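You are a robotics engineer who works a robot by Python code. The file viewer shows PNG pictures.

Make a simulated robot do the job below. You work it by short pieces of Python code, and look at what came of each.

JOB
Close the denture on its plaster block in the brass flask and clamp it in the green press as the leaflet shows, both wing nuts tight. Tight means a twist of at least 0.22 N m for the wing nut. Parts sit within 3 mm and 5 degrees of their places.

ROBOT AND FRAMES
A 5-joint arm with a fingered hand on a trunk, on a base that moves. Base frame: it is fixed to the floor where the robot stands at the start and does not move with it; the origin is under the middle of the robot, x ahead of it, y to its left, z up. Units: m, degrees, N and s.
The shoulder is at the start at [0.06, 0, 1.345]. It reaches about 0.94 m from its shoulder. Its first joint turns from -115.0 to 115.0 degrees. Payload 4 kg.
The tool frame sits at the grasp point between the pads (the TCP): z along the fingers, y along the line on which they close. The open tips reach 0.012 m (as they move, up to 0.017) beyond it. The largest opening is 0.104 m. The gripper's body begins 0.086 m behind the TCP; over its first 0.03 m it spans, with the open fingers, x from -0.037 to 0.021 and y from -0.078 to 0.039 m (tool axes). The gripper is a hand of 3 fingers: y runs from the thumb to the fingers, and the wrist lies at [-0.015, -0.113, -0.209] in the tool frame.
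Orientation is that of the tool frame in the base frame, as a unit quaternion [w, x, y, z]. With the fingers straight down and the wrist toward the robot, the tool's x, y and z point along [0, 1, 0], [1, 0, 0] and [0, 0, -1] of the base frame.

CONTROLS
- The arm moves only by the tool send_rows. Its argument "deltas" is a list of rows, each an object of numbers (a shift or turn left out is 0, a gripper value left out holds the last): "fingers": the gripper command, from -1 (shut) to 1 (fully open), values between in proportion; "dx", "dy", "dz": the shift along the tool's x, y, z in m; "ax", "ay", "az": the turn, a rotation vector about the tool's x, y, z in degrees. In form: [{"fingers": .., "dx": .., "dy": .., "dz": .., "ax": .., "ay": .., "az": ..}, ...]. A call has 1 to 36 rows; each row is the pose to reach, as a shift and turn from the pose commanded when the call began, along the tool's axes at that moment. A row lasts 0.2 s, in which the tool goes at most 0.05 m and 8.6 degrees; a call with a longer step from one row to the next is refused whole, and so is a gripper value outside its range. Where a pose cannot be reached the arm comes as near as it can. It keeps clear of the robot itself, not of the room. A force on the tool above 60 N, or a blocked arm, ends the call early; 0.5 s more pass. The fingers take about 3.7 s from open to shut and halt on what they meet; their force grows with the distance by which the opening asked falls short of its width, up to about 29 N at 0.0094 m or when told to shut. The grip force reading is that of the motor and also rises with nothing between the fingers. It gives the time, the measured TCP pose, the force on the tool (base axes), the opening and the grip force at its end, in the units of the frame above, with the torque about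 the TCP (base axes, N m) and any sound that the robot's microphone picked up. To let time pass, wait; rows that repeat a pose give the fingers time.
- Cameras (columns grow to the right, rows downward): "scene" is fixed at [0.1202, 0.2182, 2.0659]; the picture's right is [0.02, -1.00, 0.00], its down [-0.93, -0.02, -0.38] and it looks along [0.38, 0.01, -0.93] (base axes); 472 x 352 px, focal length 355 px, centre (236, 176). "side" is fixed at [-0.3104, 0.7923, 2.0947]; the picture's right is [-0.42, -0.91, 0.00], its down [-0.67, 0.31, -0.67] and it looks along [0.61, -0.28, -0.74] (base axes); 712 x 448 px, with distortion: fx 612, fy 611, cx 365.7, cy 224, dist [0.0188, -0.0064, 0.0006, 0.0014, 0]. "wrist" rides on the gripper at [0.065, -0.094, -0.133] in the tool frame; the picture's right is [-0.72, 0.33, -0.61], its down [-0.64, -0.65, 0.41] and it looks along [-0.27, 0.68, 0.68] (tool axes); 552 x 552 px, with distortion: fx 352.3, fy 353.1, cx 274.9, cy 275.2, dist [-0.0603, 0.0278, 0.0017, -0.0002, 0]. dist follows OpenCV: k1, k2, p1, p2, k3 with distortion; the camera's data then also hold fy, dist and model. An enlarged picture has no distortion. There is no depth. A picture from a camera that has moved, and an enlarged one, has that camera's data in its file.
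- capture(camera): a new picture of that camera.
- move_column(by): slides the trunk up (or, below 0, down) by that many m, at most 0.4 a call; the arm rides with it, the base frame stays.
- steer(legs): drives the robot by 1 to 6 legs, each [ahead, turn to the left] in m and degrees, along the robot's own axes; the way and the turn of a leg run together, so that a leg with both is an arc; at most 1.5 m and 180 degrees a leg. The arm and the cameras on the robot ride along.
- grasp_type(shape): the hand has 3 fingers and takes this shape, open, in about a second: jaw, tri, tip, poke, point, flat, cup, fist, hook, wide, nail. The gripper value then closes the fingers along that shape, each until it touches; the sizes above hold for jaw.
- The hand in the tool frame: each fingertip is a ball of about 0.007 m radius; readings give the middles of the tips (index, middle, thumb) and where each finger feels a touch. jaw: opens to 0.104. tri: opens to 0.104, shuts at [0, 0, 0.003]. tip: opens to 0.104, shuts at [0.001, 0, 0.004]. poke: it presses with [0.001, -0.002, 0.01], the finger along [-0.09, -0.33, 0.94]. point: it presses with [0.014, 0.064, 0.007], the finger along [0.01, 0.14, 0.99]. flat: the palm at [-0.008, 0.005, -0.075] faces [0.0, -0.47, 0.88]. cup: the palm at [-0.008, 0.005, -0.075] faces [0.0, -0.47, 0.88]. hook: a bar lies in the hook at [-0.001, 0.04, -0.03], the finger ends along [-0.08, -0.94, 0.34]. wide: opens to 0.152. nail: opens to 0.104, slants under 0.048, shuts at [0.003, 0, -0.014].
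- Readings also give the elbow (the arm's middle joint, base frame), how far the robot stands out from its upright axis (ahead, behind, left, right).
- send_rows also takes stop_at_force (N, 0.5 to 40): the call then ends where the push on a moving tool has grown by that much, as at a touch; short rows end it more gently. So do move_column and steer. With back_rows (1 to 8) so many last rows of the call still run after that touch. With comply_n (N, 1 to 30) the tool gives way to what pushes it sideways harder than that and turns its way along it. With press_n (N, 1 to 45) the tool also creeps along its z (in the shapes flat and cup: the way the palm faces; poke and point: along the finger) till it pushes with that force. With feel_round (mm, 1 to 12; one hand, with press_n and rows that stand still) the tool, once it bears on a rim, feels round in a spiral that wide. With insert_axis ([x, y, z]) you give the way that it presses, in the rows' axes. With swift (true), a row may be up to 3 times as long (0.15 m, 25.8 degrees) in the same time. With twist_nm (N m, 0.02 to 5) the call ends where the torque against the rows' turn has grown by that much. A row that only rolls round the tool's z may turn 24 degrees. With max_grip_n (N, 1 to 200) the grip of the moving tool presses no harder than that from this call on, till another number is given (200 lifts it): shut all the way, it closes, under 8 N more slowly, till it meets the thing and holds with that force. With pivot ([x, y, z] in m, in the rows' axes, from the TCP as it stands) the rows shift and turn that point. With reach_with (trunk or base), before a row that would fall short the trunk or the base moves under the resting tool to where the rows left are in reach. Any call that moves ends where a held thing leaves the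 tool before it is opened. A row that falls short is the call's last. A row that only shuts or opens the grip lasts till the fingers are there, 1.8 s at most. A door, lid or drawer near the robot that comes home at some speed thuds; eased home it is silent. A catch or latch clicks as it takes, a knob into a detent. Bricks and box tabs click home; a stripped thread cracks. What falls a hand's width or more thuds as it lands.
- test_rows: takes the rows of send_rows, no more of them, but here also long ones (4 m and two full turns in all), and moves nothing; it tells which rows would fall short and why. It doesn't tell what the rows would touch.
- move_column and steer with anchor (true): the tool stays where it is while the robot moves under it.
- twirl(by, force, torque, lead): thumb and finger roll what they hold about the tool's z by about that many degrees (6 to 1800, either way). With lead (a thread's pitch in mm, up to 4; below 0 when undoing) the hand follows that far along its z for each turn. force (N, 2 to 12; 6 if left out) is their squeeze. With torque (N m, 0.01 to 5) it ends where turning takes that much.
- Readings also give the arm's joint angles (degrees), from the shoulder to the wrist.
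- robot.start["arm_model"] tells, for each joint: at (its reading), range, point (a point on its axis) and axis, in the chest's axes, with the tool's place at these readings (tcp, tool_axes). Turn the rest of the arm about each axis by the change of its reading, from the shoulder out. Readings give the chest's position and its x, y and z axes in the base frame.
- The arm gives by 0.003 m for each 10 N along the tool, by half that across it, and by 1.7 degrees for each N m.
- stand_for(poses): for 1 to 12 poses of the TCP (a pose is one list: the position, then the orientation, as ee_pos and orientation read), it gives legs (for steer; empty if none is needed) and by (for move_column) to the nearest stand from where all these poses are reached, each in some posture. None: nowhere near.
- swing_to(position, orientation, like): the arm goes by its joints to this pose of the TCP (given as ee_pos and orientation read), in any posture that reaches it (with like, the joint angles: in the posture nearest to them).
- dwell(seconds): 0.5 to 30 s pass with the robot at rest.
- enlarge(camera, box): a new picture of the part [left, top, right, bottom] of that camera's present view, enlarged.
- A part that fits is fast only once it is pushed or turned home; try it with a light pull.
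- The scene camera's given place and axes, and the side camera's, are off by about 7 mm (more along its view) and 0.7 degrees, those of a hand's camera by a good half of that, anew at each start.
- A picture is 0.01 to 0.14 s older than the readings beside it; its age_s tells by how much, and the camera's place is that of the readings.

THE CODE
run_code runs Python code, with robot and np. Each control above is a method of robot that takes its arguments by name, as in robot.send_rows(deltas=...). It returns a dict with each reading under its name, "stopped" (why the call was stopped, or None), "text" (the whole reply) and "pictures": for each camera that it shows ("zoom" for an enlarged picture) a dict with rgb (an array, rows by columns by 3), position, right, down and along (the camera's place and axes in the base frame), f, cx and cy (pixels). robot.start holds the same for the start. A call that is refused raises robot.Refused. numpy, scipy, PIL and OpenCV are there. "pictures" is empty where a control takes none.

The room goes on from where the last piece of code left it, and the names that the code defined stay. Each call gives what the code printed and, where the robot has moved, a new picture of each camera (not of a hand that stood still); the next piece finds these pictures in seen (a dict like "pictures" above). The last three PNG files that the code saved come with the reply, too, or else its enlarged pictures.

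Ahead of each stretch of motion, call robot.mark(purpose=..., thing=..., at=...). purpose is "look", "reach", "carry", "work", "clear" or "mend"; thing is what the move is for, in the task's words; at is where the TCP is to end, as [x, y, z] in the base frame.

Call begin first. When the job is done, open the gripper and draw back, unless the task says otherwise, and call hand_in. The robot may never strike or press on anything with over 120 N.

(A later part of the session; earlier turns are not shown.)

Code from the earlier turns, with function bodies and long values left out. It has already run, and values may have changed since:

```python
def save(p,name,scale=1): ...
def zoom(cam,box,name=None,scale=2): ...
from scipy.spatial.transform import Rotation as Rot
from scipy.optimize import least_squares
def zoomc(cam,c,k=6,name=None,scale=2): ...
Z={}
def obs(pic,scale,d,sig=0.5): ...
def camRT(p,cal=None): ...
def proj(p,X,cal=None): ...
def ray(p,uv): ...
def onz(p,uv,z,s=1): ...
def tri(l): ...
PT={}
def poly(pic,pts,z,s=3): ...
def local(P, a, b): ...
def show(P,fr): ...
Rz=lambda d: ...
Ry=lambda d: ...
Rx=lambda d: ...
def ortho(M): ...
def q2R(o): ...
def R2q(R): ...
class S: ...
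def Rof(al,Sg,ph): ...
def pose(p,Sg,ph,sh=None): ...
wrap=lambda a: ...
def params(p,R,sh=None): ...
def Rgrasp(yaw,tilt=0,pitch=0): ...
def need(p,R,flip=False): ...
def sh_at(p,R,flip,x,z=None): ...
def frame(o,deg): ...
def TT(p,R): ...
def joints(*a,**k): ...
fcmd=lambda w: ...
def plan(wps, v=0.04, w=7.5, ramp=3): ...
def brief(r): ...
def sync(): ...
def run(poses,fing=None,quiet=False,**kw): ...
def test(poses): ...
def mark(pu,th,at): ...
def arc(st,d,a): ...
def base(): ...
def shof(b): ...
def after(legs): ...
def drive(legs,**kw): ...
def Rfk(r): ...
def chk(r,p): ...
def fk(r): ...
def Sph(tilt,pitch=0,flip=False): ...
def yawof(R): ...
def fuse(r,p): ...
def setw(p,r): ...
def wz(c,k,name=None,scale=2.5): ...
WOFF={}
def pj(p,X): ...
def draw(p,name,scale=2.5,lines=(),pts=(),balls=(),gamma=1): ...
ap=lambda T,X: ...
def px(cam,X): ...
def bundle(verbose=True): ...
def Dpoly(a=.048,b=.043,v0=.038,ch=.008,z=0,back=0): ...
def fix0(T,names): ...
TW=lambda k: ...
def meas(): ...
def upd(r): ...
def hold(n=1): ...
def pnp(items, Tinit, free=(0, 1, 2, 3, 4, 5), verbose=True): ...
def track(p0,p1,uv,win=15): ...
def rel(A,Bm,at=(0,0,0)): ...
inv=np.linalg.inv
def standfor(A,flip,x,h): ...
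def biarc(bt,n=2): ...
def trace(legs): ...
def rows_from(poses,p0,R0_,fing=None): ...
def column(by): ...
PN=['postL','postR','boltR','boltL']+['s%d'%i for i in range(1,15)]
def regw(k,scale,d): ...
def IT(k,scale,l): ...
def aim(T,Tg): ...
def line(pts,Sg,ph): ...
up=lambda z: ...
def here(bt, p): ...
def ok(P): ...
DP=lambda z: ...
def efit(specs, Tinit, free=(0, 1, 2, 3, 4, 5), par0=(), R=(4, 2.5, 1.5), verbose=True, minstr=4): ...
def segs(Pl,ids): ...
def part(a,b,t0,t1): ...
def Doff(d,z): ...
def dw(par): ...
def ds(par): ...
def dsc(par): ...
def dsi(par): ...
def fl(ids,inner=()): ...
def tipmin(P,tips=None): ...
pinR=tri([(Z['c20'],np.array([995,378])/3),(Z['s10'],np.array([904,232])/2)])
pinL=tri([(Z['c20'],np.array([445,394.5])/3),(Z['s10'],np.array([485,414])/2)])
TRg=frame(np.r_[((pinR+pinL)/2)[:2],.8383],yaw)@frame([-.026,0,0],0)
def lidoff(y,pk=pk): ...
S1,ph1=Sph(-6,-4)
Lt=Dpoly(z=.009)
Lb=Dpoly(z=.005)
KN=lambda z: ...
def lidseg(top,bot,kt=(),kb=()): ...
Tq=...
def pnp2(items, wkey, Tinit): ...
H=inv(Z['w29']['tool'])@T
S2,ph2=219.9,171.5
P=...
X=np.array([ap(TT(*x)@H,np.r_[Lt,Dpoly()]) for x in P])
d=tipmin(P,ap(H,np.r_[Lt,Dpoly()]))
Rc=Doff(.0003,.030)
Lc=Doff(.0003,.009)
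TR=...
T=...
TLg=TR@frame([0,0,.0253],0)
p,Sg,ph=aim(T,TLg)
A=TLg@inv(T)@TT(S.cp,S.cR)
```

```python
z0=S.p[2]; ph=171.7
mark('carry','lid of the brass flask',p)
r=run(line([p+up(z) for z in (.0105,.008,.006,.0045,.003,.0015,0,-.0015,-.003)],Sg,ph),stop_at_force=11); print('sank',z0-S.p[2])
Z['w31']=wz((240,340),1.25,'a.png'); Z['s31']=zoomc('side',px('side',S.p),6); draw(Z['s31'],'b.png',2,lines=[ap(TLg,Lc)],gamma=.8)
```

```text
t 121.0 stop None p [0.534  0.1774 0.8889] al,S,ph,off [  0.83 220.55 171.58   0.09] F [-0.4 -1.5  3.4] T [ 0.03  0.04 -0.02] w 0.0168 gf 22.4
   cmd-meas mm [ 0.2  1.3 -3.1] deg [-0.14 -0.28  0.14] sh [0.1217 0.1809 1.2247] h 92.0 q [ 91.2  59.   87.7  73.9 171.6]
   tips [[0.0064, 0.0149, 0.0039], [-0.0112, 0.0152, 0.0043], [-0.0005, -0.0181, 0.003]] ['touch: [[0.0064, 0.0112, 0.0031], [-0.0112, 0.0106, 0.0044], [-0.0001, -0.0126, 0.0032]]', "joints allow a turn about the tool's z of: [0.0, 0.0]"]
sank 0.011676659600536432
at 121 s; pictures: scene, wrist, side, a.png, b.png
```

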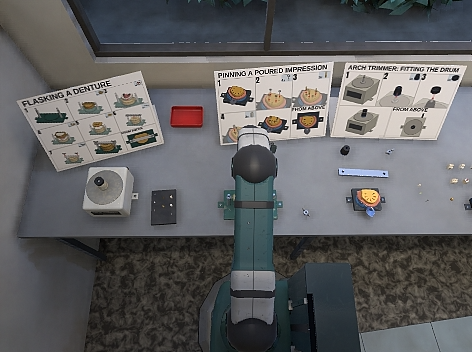

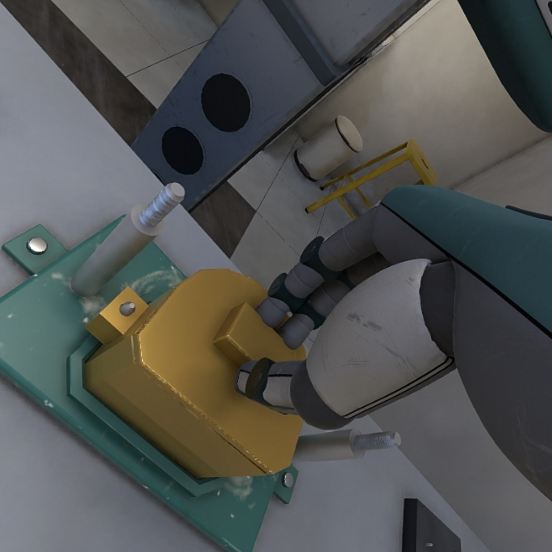

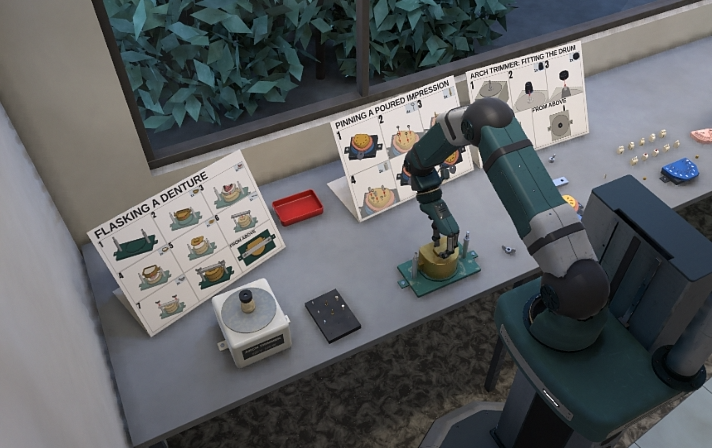

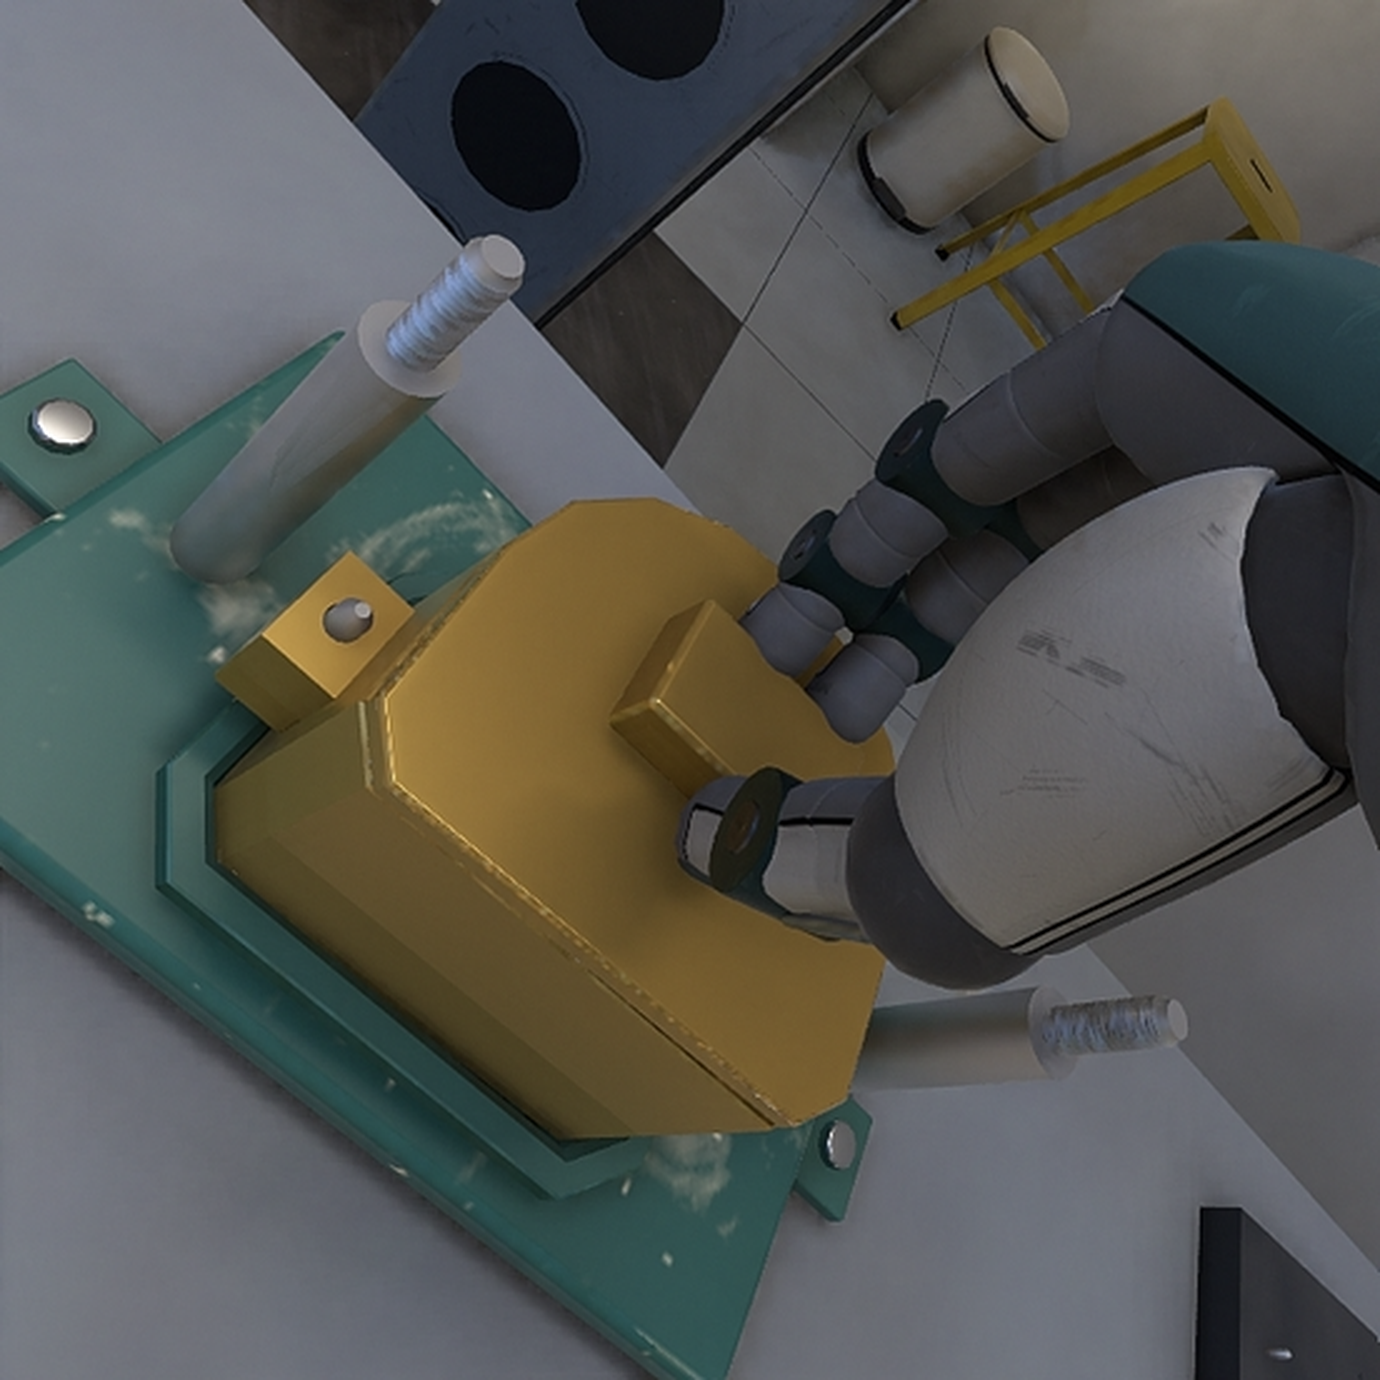

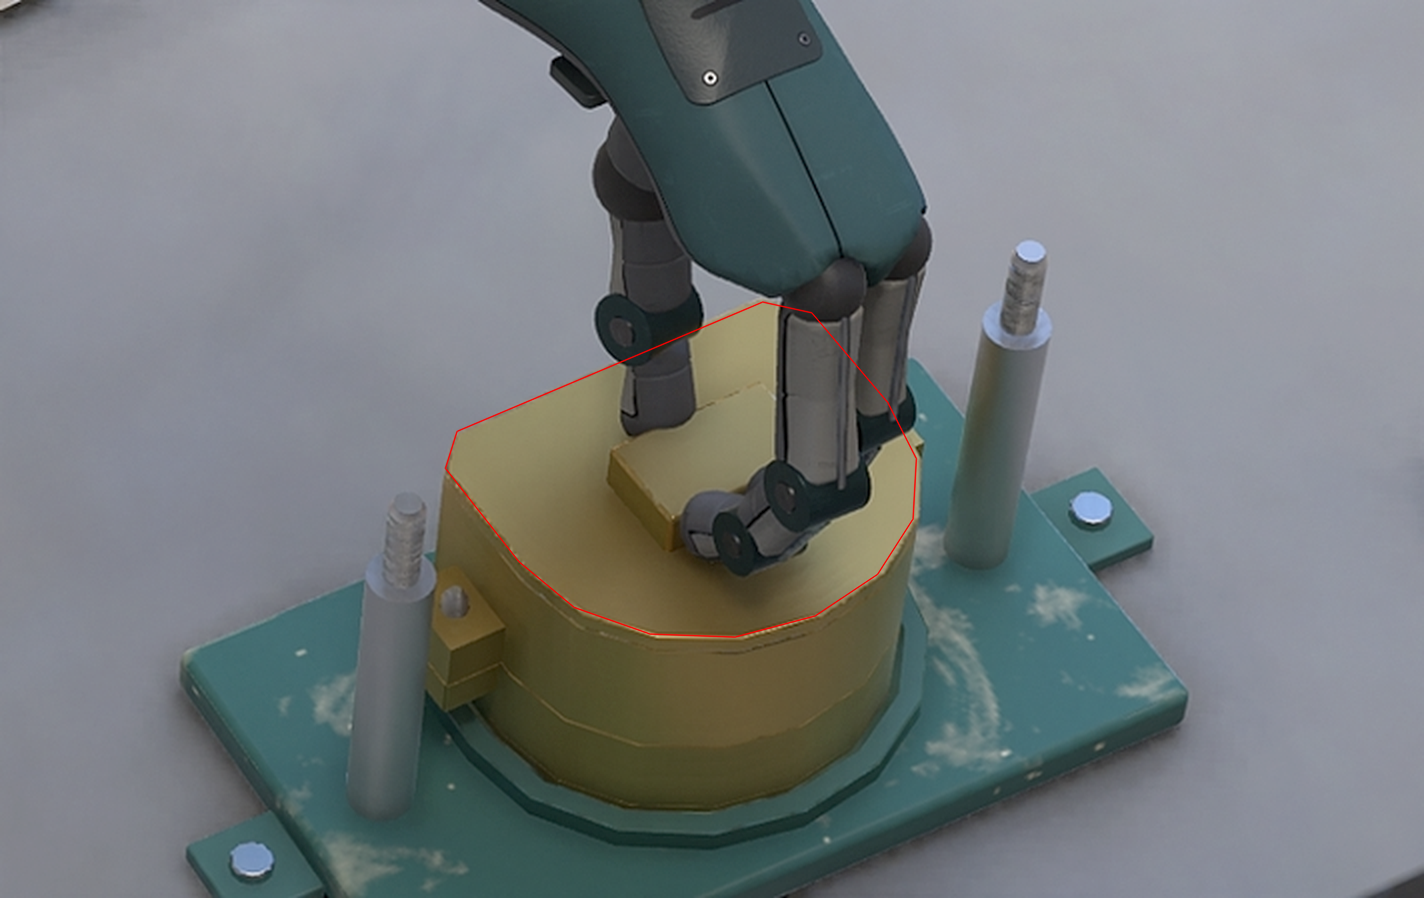

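```python
S0,ph0=Sph(0); print(S0,ph0)
def barframe(L,R_):
    return frame((L+R_)/2,np.degrees(np.arctan2(*(L-R_)[[1,0]]))-90)
TB=barframe(PT['barL'],PT['barR']); A1=TB@TT([.001,.001,.001],Rgrasp(0)); bt=standfor(A1,False,.10,89); print(bt,joints(A1[:3,3],A1[:3,:3],shof(bt),89))
tg=here(bt,np.r_[A1[:2,3],.94]); print(tg)
mark('clear','lid of the brass flask',S.cp+up(.08))
run(line([S.cp+up(.002)],Sg,ph),fing=fcmd(.034),quiet=True); print(S.w,S.r['grasp_force'],S.r.get('touch'))
if S.w<.028: run(hold(1),fing=fcmd(.034))
P=plan([(S.cp+up(.03),Sg,ph),(S.cp+up(.06),Sg,ph),(S.cp*.8+tg*.2+up(.075),Sg-10,ph-20),(S.cp*.2+tg*.8+up(.035),S0+12,ph0+25),(tg,S0,ph0)],v=.035,w=8.2); assert ok(P)
d=tipmin(P,np.array([[.006,.028,.003],[-.011,.028,.003],[0,-.028,.002],[0,.05,-.015]])); print(d); assert d>.035
mark('reach','bar of the press',A1[:3,3])
run(P,fing=[None]*4+[fcmd(.040)]*(len(P)-4))
legs=biarc(bt); print(legs); trace(legs)
```

```text
143.00536726654224 0.0020553058299807047
[ 0.099  -0.3126 89.    ] [ 90.5135  62.3229 100.0987 -19.4163   0.0021   0.503 ]
[0.6952 0.2108 0.94  ]
0.0246 0.1 [None, None, [0.0038, -0.0228, 0.0112]]
t 122.1 stop None p [0.5341 0.1775 0.8887] al,S,ph,off [  0.81 220.42 171.59   0.06] F [-0.9 -0.4  3.7] T [ 0.04 -0.12  0.  ] w 0.036 gf 0.1
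   cmd-meas mm [ 0.1  1.2 -0.9] deg [-0.12 -0.16  0.21] sh [0.1216 0.1812 1.2246] h 92.0 q [ 91.2  58.9  87.8  73.7 171.6]
   tips [[0.0068, 0.025, 0.0044], [-0.011, 0.0235, 0.004], [-0.0015, -0.0265, 0.0016]] ['mean force: [-0.86, -0.26, 2.29]', 'touch: [-, -, [0.0036, -0.0295, 0.0115]]', "joints allow a turn about the tool's z of: [0.0, 0.0]"]
27 rows [90.5494 38.2145 88.3135 -8.9689  0.0021  0.4651] [ 94.5573  57.5321 108.7583  78.4671 171.7      0.55  ] True
0.07391474634699254
t 127.9 stop None p [0.6958 0.2089 0.9389] al,S,ph,off [  1.31 143.02  -0.25  -0.1 ] F [-0.5  0.6 -0.3] T [0.01 0.   0.02] w 0.0381 gf 0.1
   cmd-meas mm [-0.6  1.8  1.1] deg [ 0.24 -0.01 -0.01] sh [0.122  0.1813 1.2246] h 92.0 q [ 90.8  43.6 108.5  -9.1  -0.3]
   tips [[0.0055, 0.0273, 0.0043], [-0.0106, 0.0271, 0.0041], [-0.0002, -0.0271, 0.0038]] ["joints allow a turn about the tool's z of: [0.0, 0.0]"]
[[np.float64(-0.21748720416503686), np.float64(-9.133815843327257)], [np.float64(-0.21748720416503686), np.float64(6.133805366944183)]]
  base [ 0.1247  0.0488 88.9554] tcp [0.7003 0.106  0.9389]
  base [ 0.1215 -0.0236 85.9108] tcp [0.6993 0.0029 0.9389]
  base [ 0.1144 -0.0957 82.8662] tcp [ 0.6928 -0.1     0.9389]
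  base [ 0.1067 -0.1678 84.9108] tcp [ 0.6848 -0.1514  0.9389]
  base [ 0.1015 -0.2401 86.9554] tcp [ 0.6788 -0.2031  0.9389]
  base [ 0.099  -0.3126 89.    ] tcp [ 0.6745 -0.255   0.9389]
at 128 s; pictures: scene, wrist, side
```

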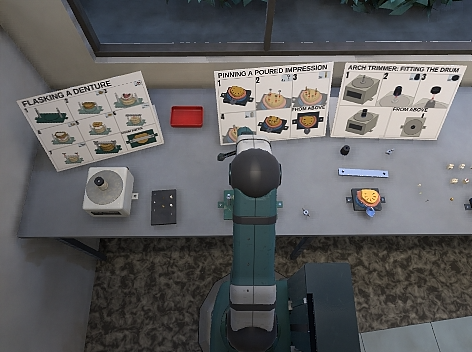

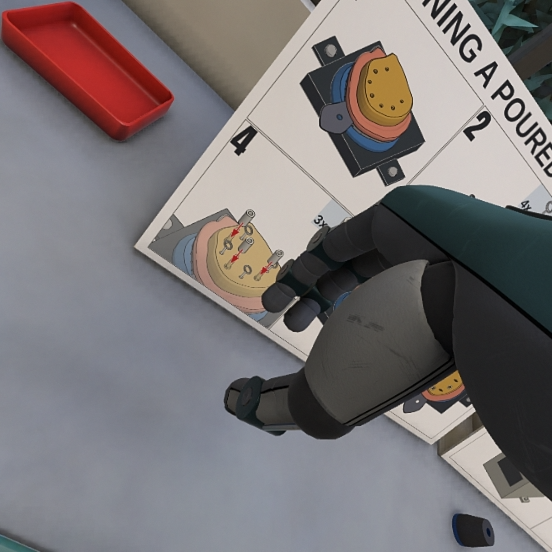

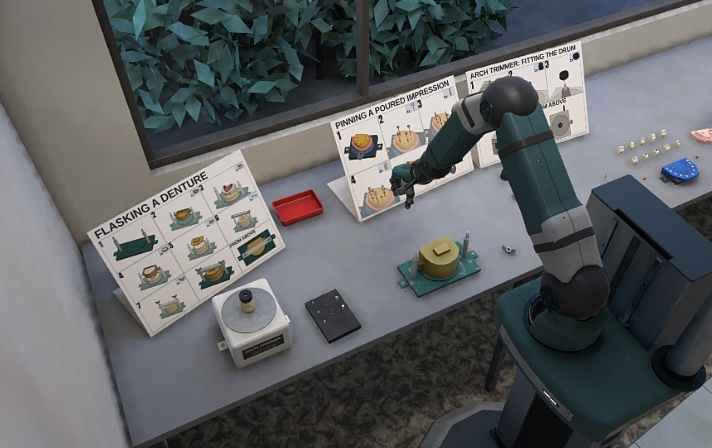

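```python
drive(legs)
BAR=lambda z:np.array([[-.0125,-.0925,z],[-.0125,.0925,z],[.0125,.0925,z],[.0125,-.0925,z]])
Z['w32']=wz((170,390),1.6); draw(Z['w32'],'a.png',2,lines=[ap(TB,BAR(0))])
Z['s32']=zoomc('side',(439,258),6,'b.png',2); Z['c32']=zoomc('scene',(250,204),6,'c.png',3)
print(params(A1[:3,3],A1[:3,:3]))
```

```text
t 131.1 stop None p [ 0.6744 -0.2442  0.9387] al,S,ph,off [ -1.42 142.99  -0.05  -0.03] F [ 0.2 -0.4  0. ] T [ 0.02  0.01 -0.01] w 0.0381 gf 0.2
   cmd-meas mm [-0.5  1.9  1.1] deg [ 0.23 -0.02 -0.01] sh [ 0.1008 -0.2449  1.2235] h 89.2 q [ 90.7  43.6 108.7  -9.3  -0.1]
   tips [[0.0055, 0.0273, 0.0043], [-0.0106, 0.0271, 0.0041], [-0.0002, -0.0271, 0.0038]] []
   base [ 0.1    -0.3049 89.2379] planned [ 0.099  -0.3126 89.    ]
(np.float64(-2.472106376927598), np.float64(143.00922156219755), np.float64(-0.7636165440659948), np.float64(0.5768260188853225))
at 131 s; pictures: scene, wrist, side, a.png, b.png, c.png
```

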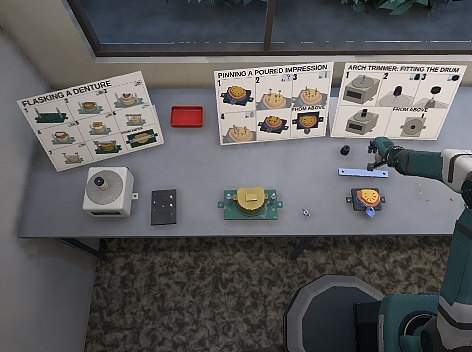

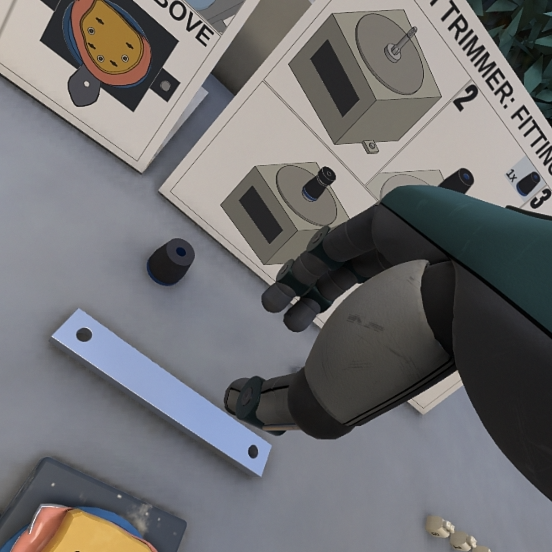

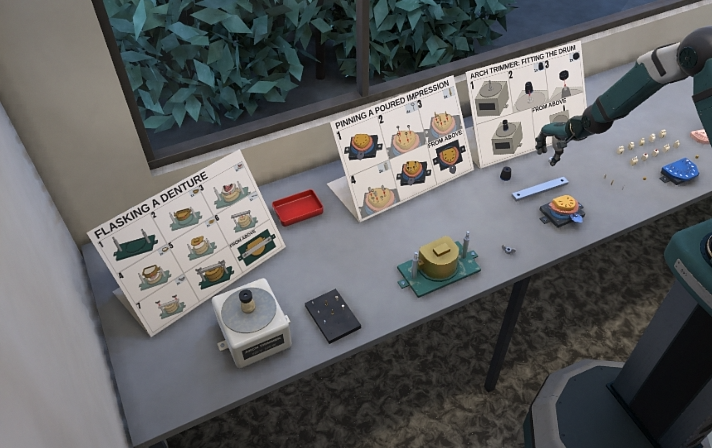

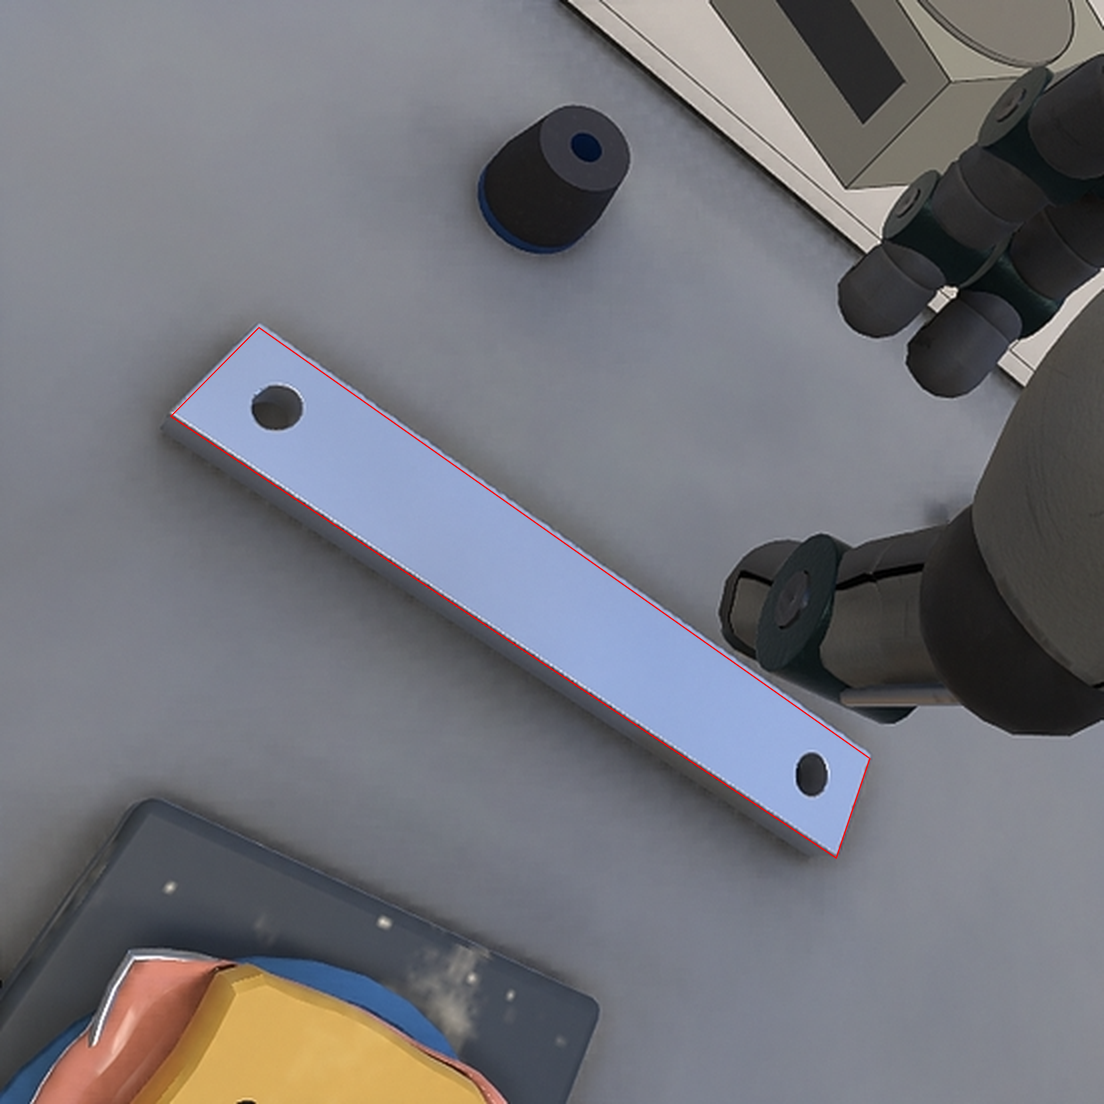

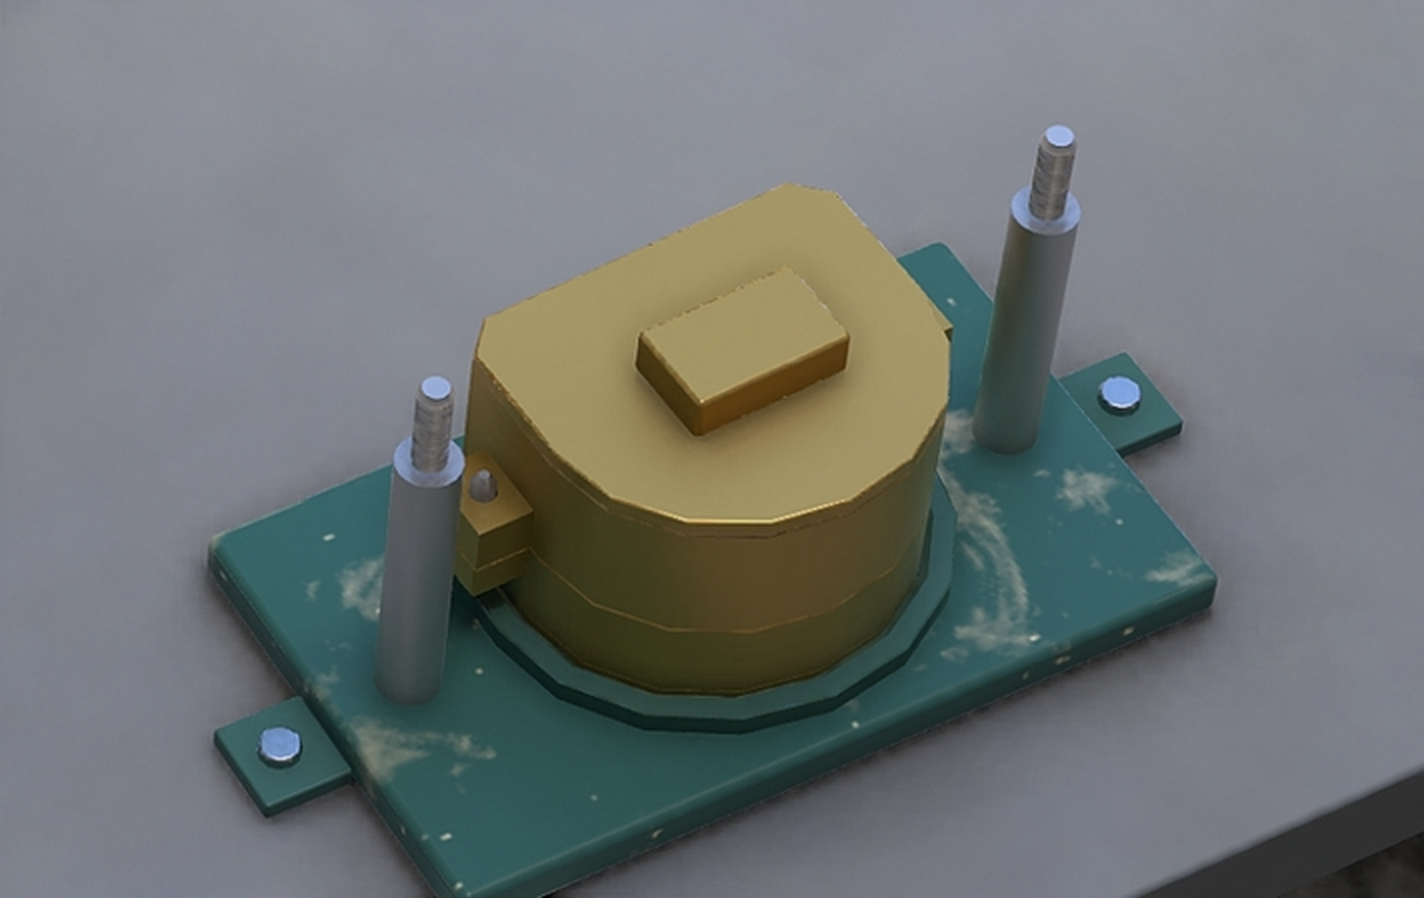

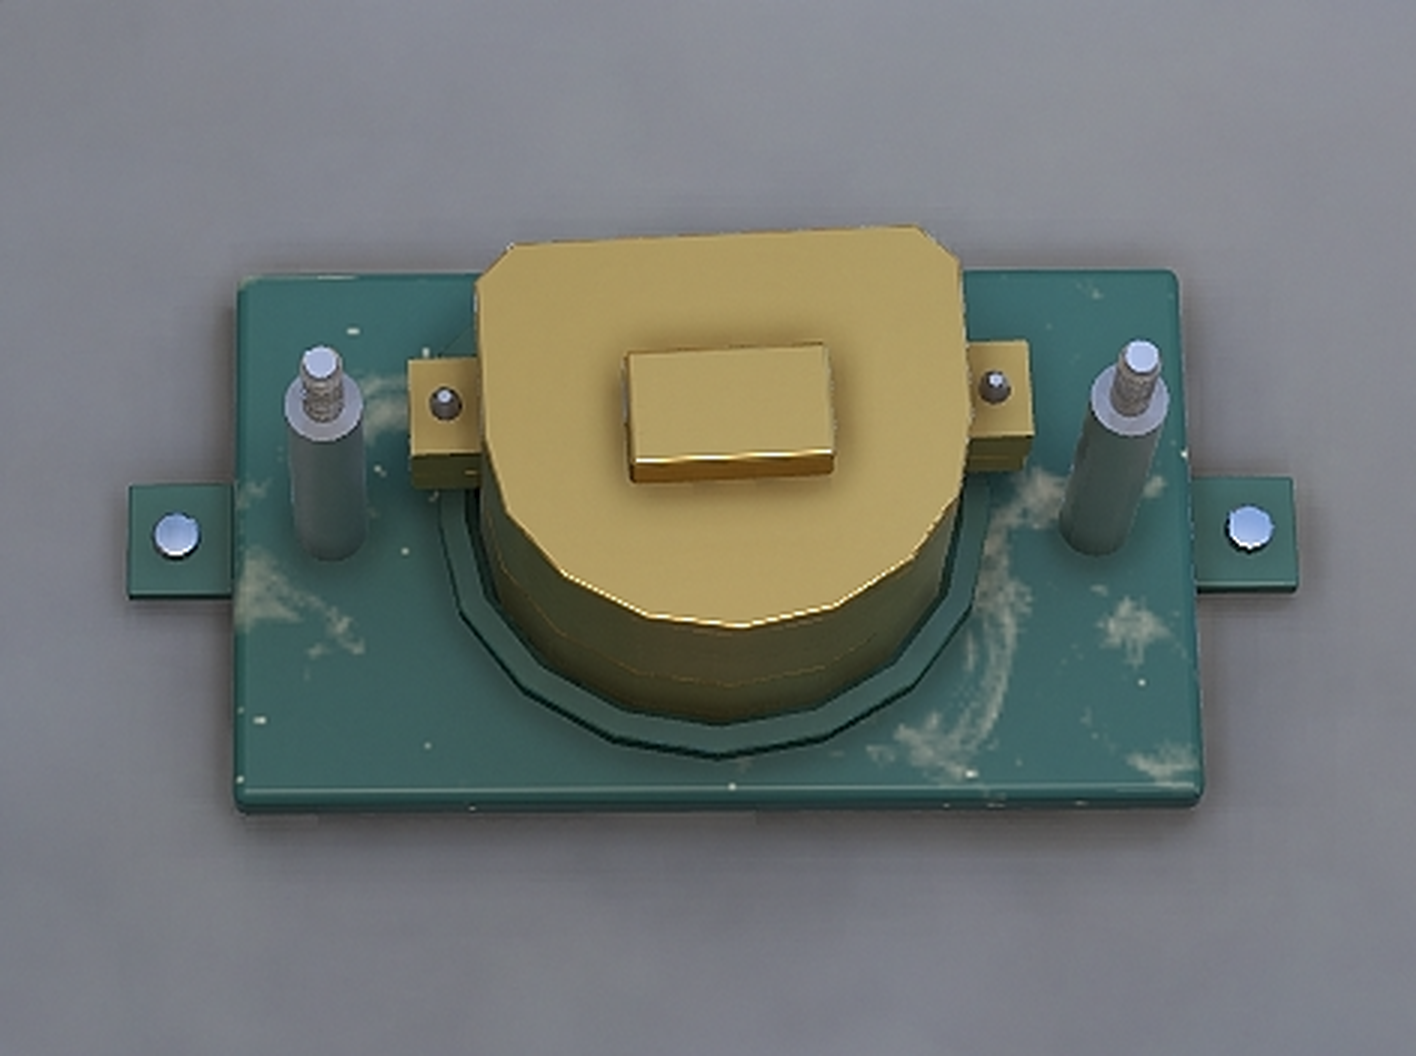

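```python
print('knob',[tri([(Z['c32'],np.array(a)/3),(Z['s32'],np.array(b)/2)]) for a,b in [((634,462),(701,402)),((833,453),(850,338))]],'shoulder',tri([(Z['press_sc'],np.array((323,405))/3),(Z['press_si'],np.array((429,402))/2)]))
obs('w32',2,dict(barL=(277,407),barR=(812.5,774),drum=(586,147),js1=(170,887)))
S.cp=S.p.copy(); S1,ph1=Sph(0,1.0)
pg=ap(TB,[.0015,.001,0]); pg[2]=.8125
P=plan([(pg+up(.008),S1,ph1)],v=.028,ramp=3); assert ok(P); run(P)
S.cp=S.p.copy()
run(line([pg+up(z) for z in (.005,.003,.0015,0,-.001,-.002,-.003)],S1,ph1),stop_at_force=4)
print(ap(inv(TB)@TT(S.p,S.R),S.tips))
r=run(line([S.cp-up(.001)]*2,S1,ph1),fing=[fcmd(.034),-1],max_grip_n=24)
print(ap(inv(TB)@TT(S.p,S.R),S.tips))
Z['w33']=wz((240,340),1.25); draw(Z['w33'],'a.png',2.5,lines=[ap(TB,BAR(0))],gamma=.8)
```

```text
knob [array([0.5221, 0.1942, 0.8875]), array([0.5253, 0.1557, 0.8863])] shoulder [0.532  0.2546 0.8875]
7 rows [ 90.7302  44.6771 100.3046 -17.2869   0.0019   0.4676] [ 91.5198  60.9877 108.202   -9.8389   0.0068   0.5021] True
t 132.9 stop None p [ 0.6747 -0.2537  0.8199] al,S,ph,off [ -2.49 143.69  -0.54  -0.03] F [-0.3  0.5 -0.1] T [ 0.01  0.03 -0.01] w 0.0381 gf 0.0
   cmd-meas mm [0.1 1.  0.6] deg [ 0.36  0.3  -0.21] sh [ 0.1011 -0.2434  1.2235] h 89.2 q [ 91.7  61.1 100.5 -17.9  -0.5]
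   tips [[0.0055, 0.0273, 0.0043], [-0.0106, 0.0271, 0.0041], [-0.0002, -0.0271, 0.0038]] ["joints allow a turn about the tool's z of: [0.0, 0.0]"]
t 134.9 stop stopped in row 7: the force on the tool changed by as much as was asked; the commanded pose now lies on the row's line, as far along as the tool got p [ 0.6752 -0.2514  0.8124] al,S,ph,off [ -2.29 143.87  -0.04  -0.02] F [-0.1 -0.8  1.5] T [ 0.   -0.03 -0.02] w 0.038 gf 0.1
   cmd-meas mm [-0.4 -1.3 -2.9] deg [ 0.05  0.13 -0.16] sh [ 0.101  -0.2434  1.2235] h 89.2 q [ 91.6  62.3  99.5 -17.9  -0.1]
   tips [[0.0055, 0.0273, 0.0043], [-0.0106, 0.0271, 0.0041], [-0.0002, -0.0271, 0.0038]] ['touch: [[0.0104, 0.028, 0.0122], [-0.0071, 0.026, 0.0129], -]', "joints allow a turn about the tool's z of: [0.0, 0.0]", "stopped in row 7: the force on the tool changed by as much as was asked; the commanded pose now lies on the row's line, as far along as the tool got"]
[[ 0.0291  0.0074 -0.0047]
 [ 0.0287 -0.0087 -0.0045]
 [-0.0253  0.0024 -0.0033]]
t 136.1 stop None p [ 0.6748 -0.2515  0.812 ] al,S,ph,off [ -2.3  143.88  -0.06  -0.02] F [1.4 0.5 1.1] T [-0.03 -0.03 -0.06] w 0.0247 gf 23.6
   cmd-meas mm [ 0.3  0.1 -0.6] deg [ 0.06  0.13 -0.04] sh [ 0.1011 -0.2434  1.2235] h 89.2 q [ 91.5  62.3  99.7 -18.1   0. ]
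   tips [[0.006, 0.0193, 0.0028], [-0.0113, 0.0198, 0.0028], [0.0005, -0.0146, 0.0025]] ['touch: [[0.0069, 0.0151, 0.0039], [-0.0112, 0.0149, 0.003], [0.0005, -0.0112, 0.0024]]', "joints allow a turn about the tool's z of: [0.0, 0.0]"]
[[ 0.0208  0.0079 -0.0035]
 [ 0.0211 -0.0094 -0.0035]
 [-0.0131  0.0029 -0.0026]]
at 136 s; pictures: scene, wrist, side, a.png
```

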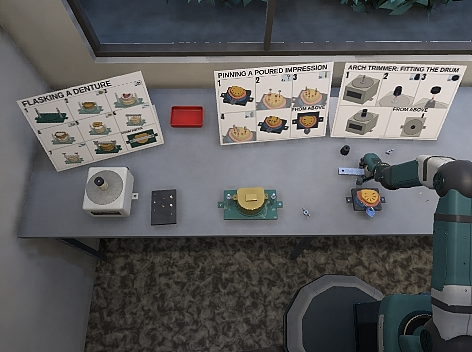

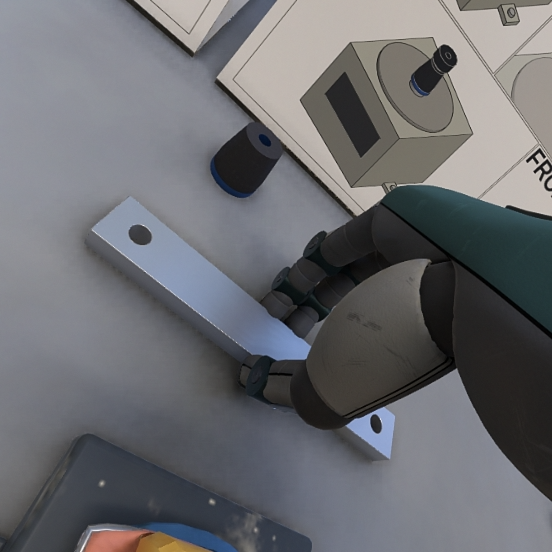

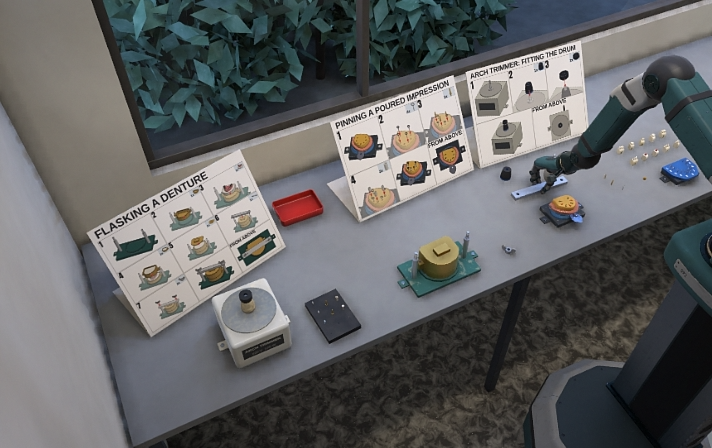

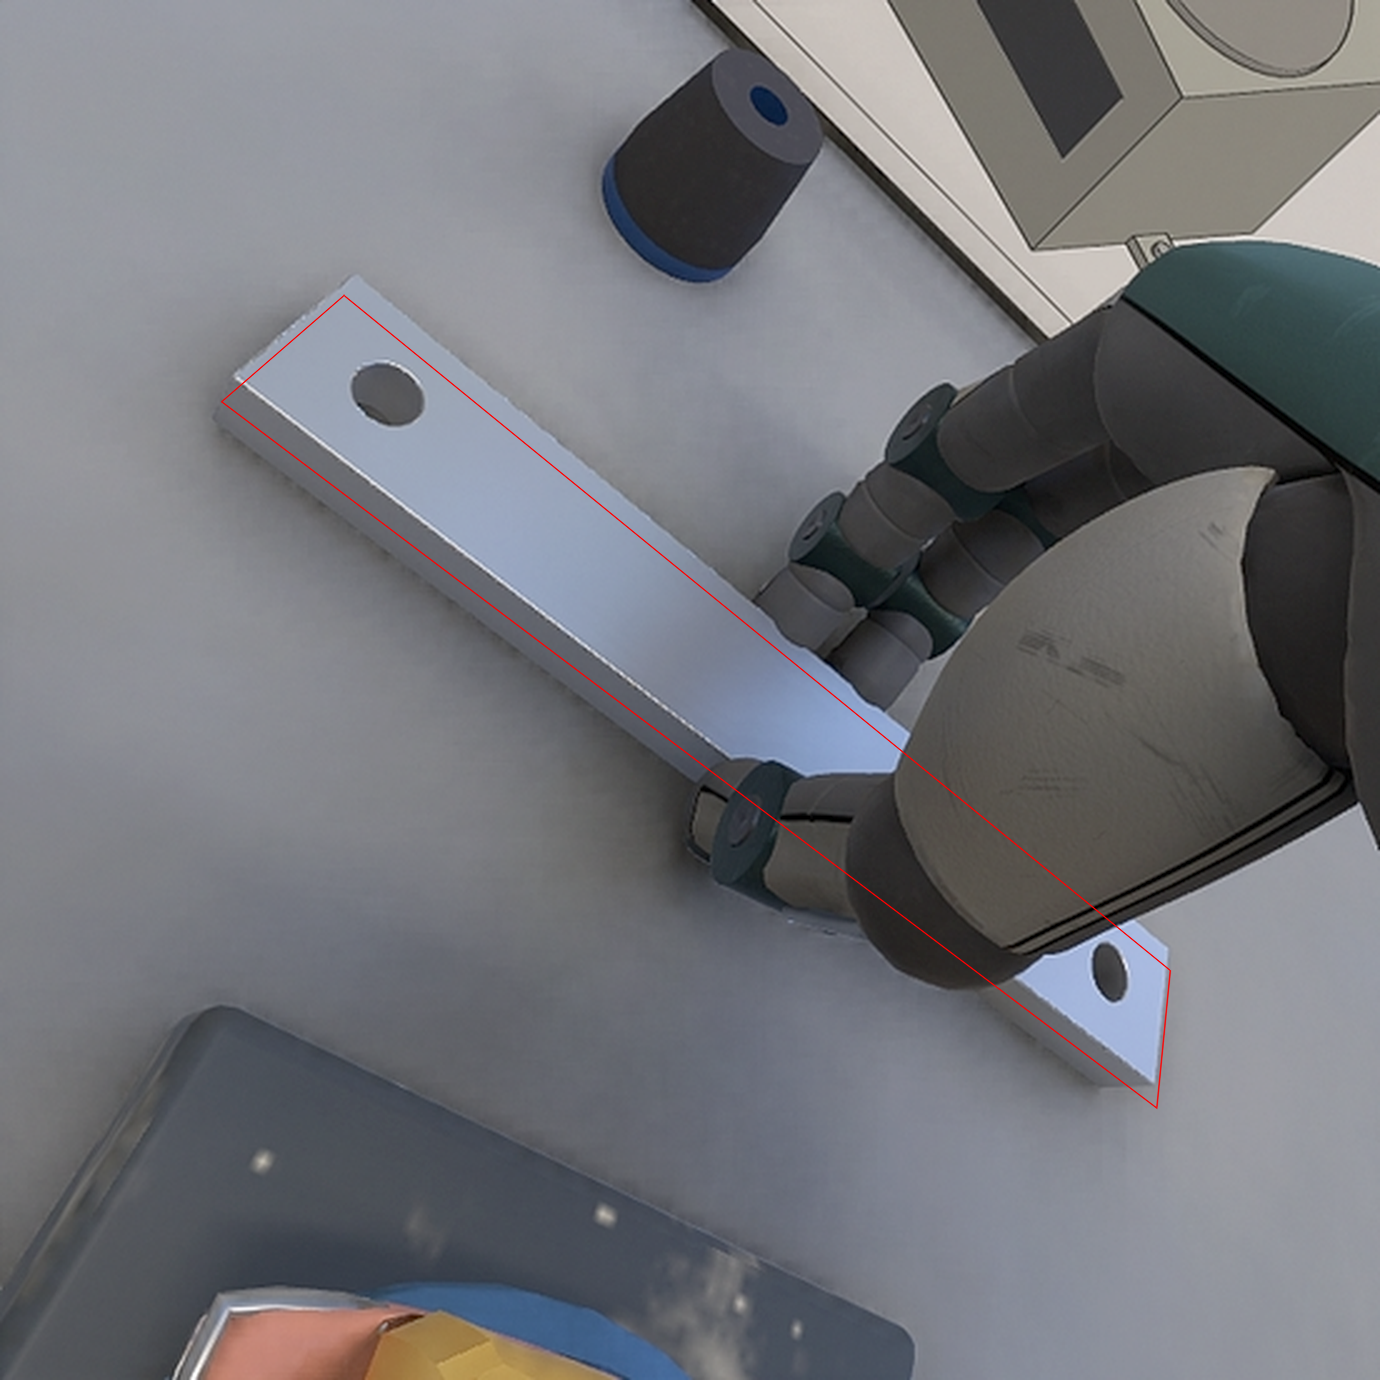

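```python
BH=np.array([[0,.078,0],[0,-.078,0]]); B0=BAR(0)
uv=np.array([(387.5,394.5),(1109.5,972.5),(234,377),(356,275),(1154,1083),(1169,949)])/2.5; MB=[BH[0],BH[1],B0[1],B0[2],B0[0],B0[3]]
T=pnp([(Z['w33'],X,u) for X,u in zip(MB,uv)],TB,free=(0,1,2,5)); print(rel(TB,T)); H=inv(Z['w33']['tool'])@T
TBg=barframe(PT['postL'],PT['postR']); TBg[2,3]=.8995
mark('carry','bar of the press',TBg[:3,3])
run(line([S.cp+up(z) for z in (.003,.008,.016,.025,.032)],S1,ph1))
Z['w34']=wz((240,340),1.25); t=track(Z['w33'],Z['w34'],uv[:2],35); print(t[:,:2]-uv[:2],t[:,2])
if np.abs(t[:,:2]-uv[:2]).max()<12 and S.F[2]<-2:
    P=plan([(S.cp+[-.02,0,.07],S1,ph1),(np.r_[.53,-.235,.95],S1,ph1)],v=.03); assert ok(P); run(P)
Z['w35']=wz((240,340),1.25); draw(Z['w35'],'a.png',2.5,gamma=.8)
Z['s35']=zoomc('side',px('side',S.p),6,'b.png',2)
```

```text
pnp res [0.  0.4 0.5 0.6 0.1 0.4]
(array([ 3.86,  1.18, -0.09]), array([ 0.  ,  0.  , -0.12]))
t 137.5 stop None p [ 0.6734 -0.2523  0.8432] al,S,ph,off [ -2.41 144.01  -0.14   0.02] F [ 0.  -0.7 -4.8] T [ 0.01 -0.02  0.  ] w 0.024 gf 24.0
   cmd-meas mm [1.7 0.9 0.2] deg [ 0.07 -0.01 -0.03] sh [ 0.1014 -0.2434  1.2235] h 89.2 q [ 91.6  57.4 102.6 -16.   -0.1]
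   tips [[0.0074, 0.0187, 0.0028], [-0.0113, 0.0198, 0.0028], [0.0005, -0.0156, 0.0021]] ['touch: [[0.0065, 0.0147, 0.0039], [-0.0123, 0.0156, 0.0031], [0.0015, -0.0106, 0.002]]', "joints allow a turn about the tool's z of: [0.0, 0.0]"]
[[-2.6875  1.9375]
 [-0.8125 -0.1875]] [0.9708 0.994 ]
9 rows [ 90.1146  30.1241 103.2029 -23.0336   0.0009   0.3246] [ 91.5955  55.9603 136.9148 -12.724    0.0019   0.4897] True
t 139.8 stop None p [ 0.5312 -0.2348  0.9508] al,S,ph,off [ -0.89 143.93   0.19   0.02] F [-0.7  0.4 -4.2] T [-0.03  0.02  0.02] w 0.024 gf 24.1
   cmd-meas mm [-1.2 -0.2 -0.8] deg [-0.12  0.08  0.14] sh [ 0.1015 -0.2434  1.2235] h 89.2 q [ 90.1  29.9 136.8 -22.8   0.2]
   tips [[0.0074, 0.0187, 0.0028], [-0.0113, 0.0198, 0.0028], [0.0005, -0.0156, 0.0021]] ['touch: [[0.0073, 0.0154, 0.0031], [-0.0121, 0.0151, 0.0029], [0.0017, -0.0113, 0.0017]]', "joints allow a turn about the tool's z of: [0.0, 0.0]"]
at 140 s; pictures: scene, wrist, side, a.png, b.png
```

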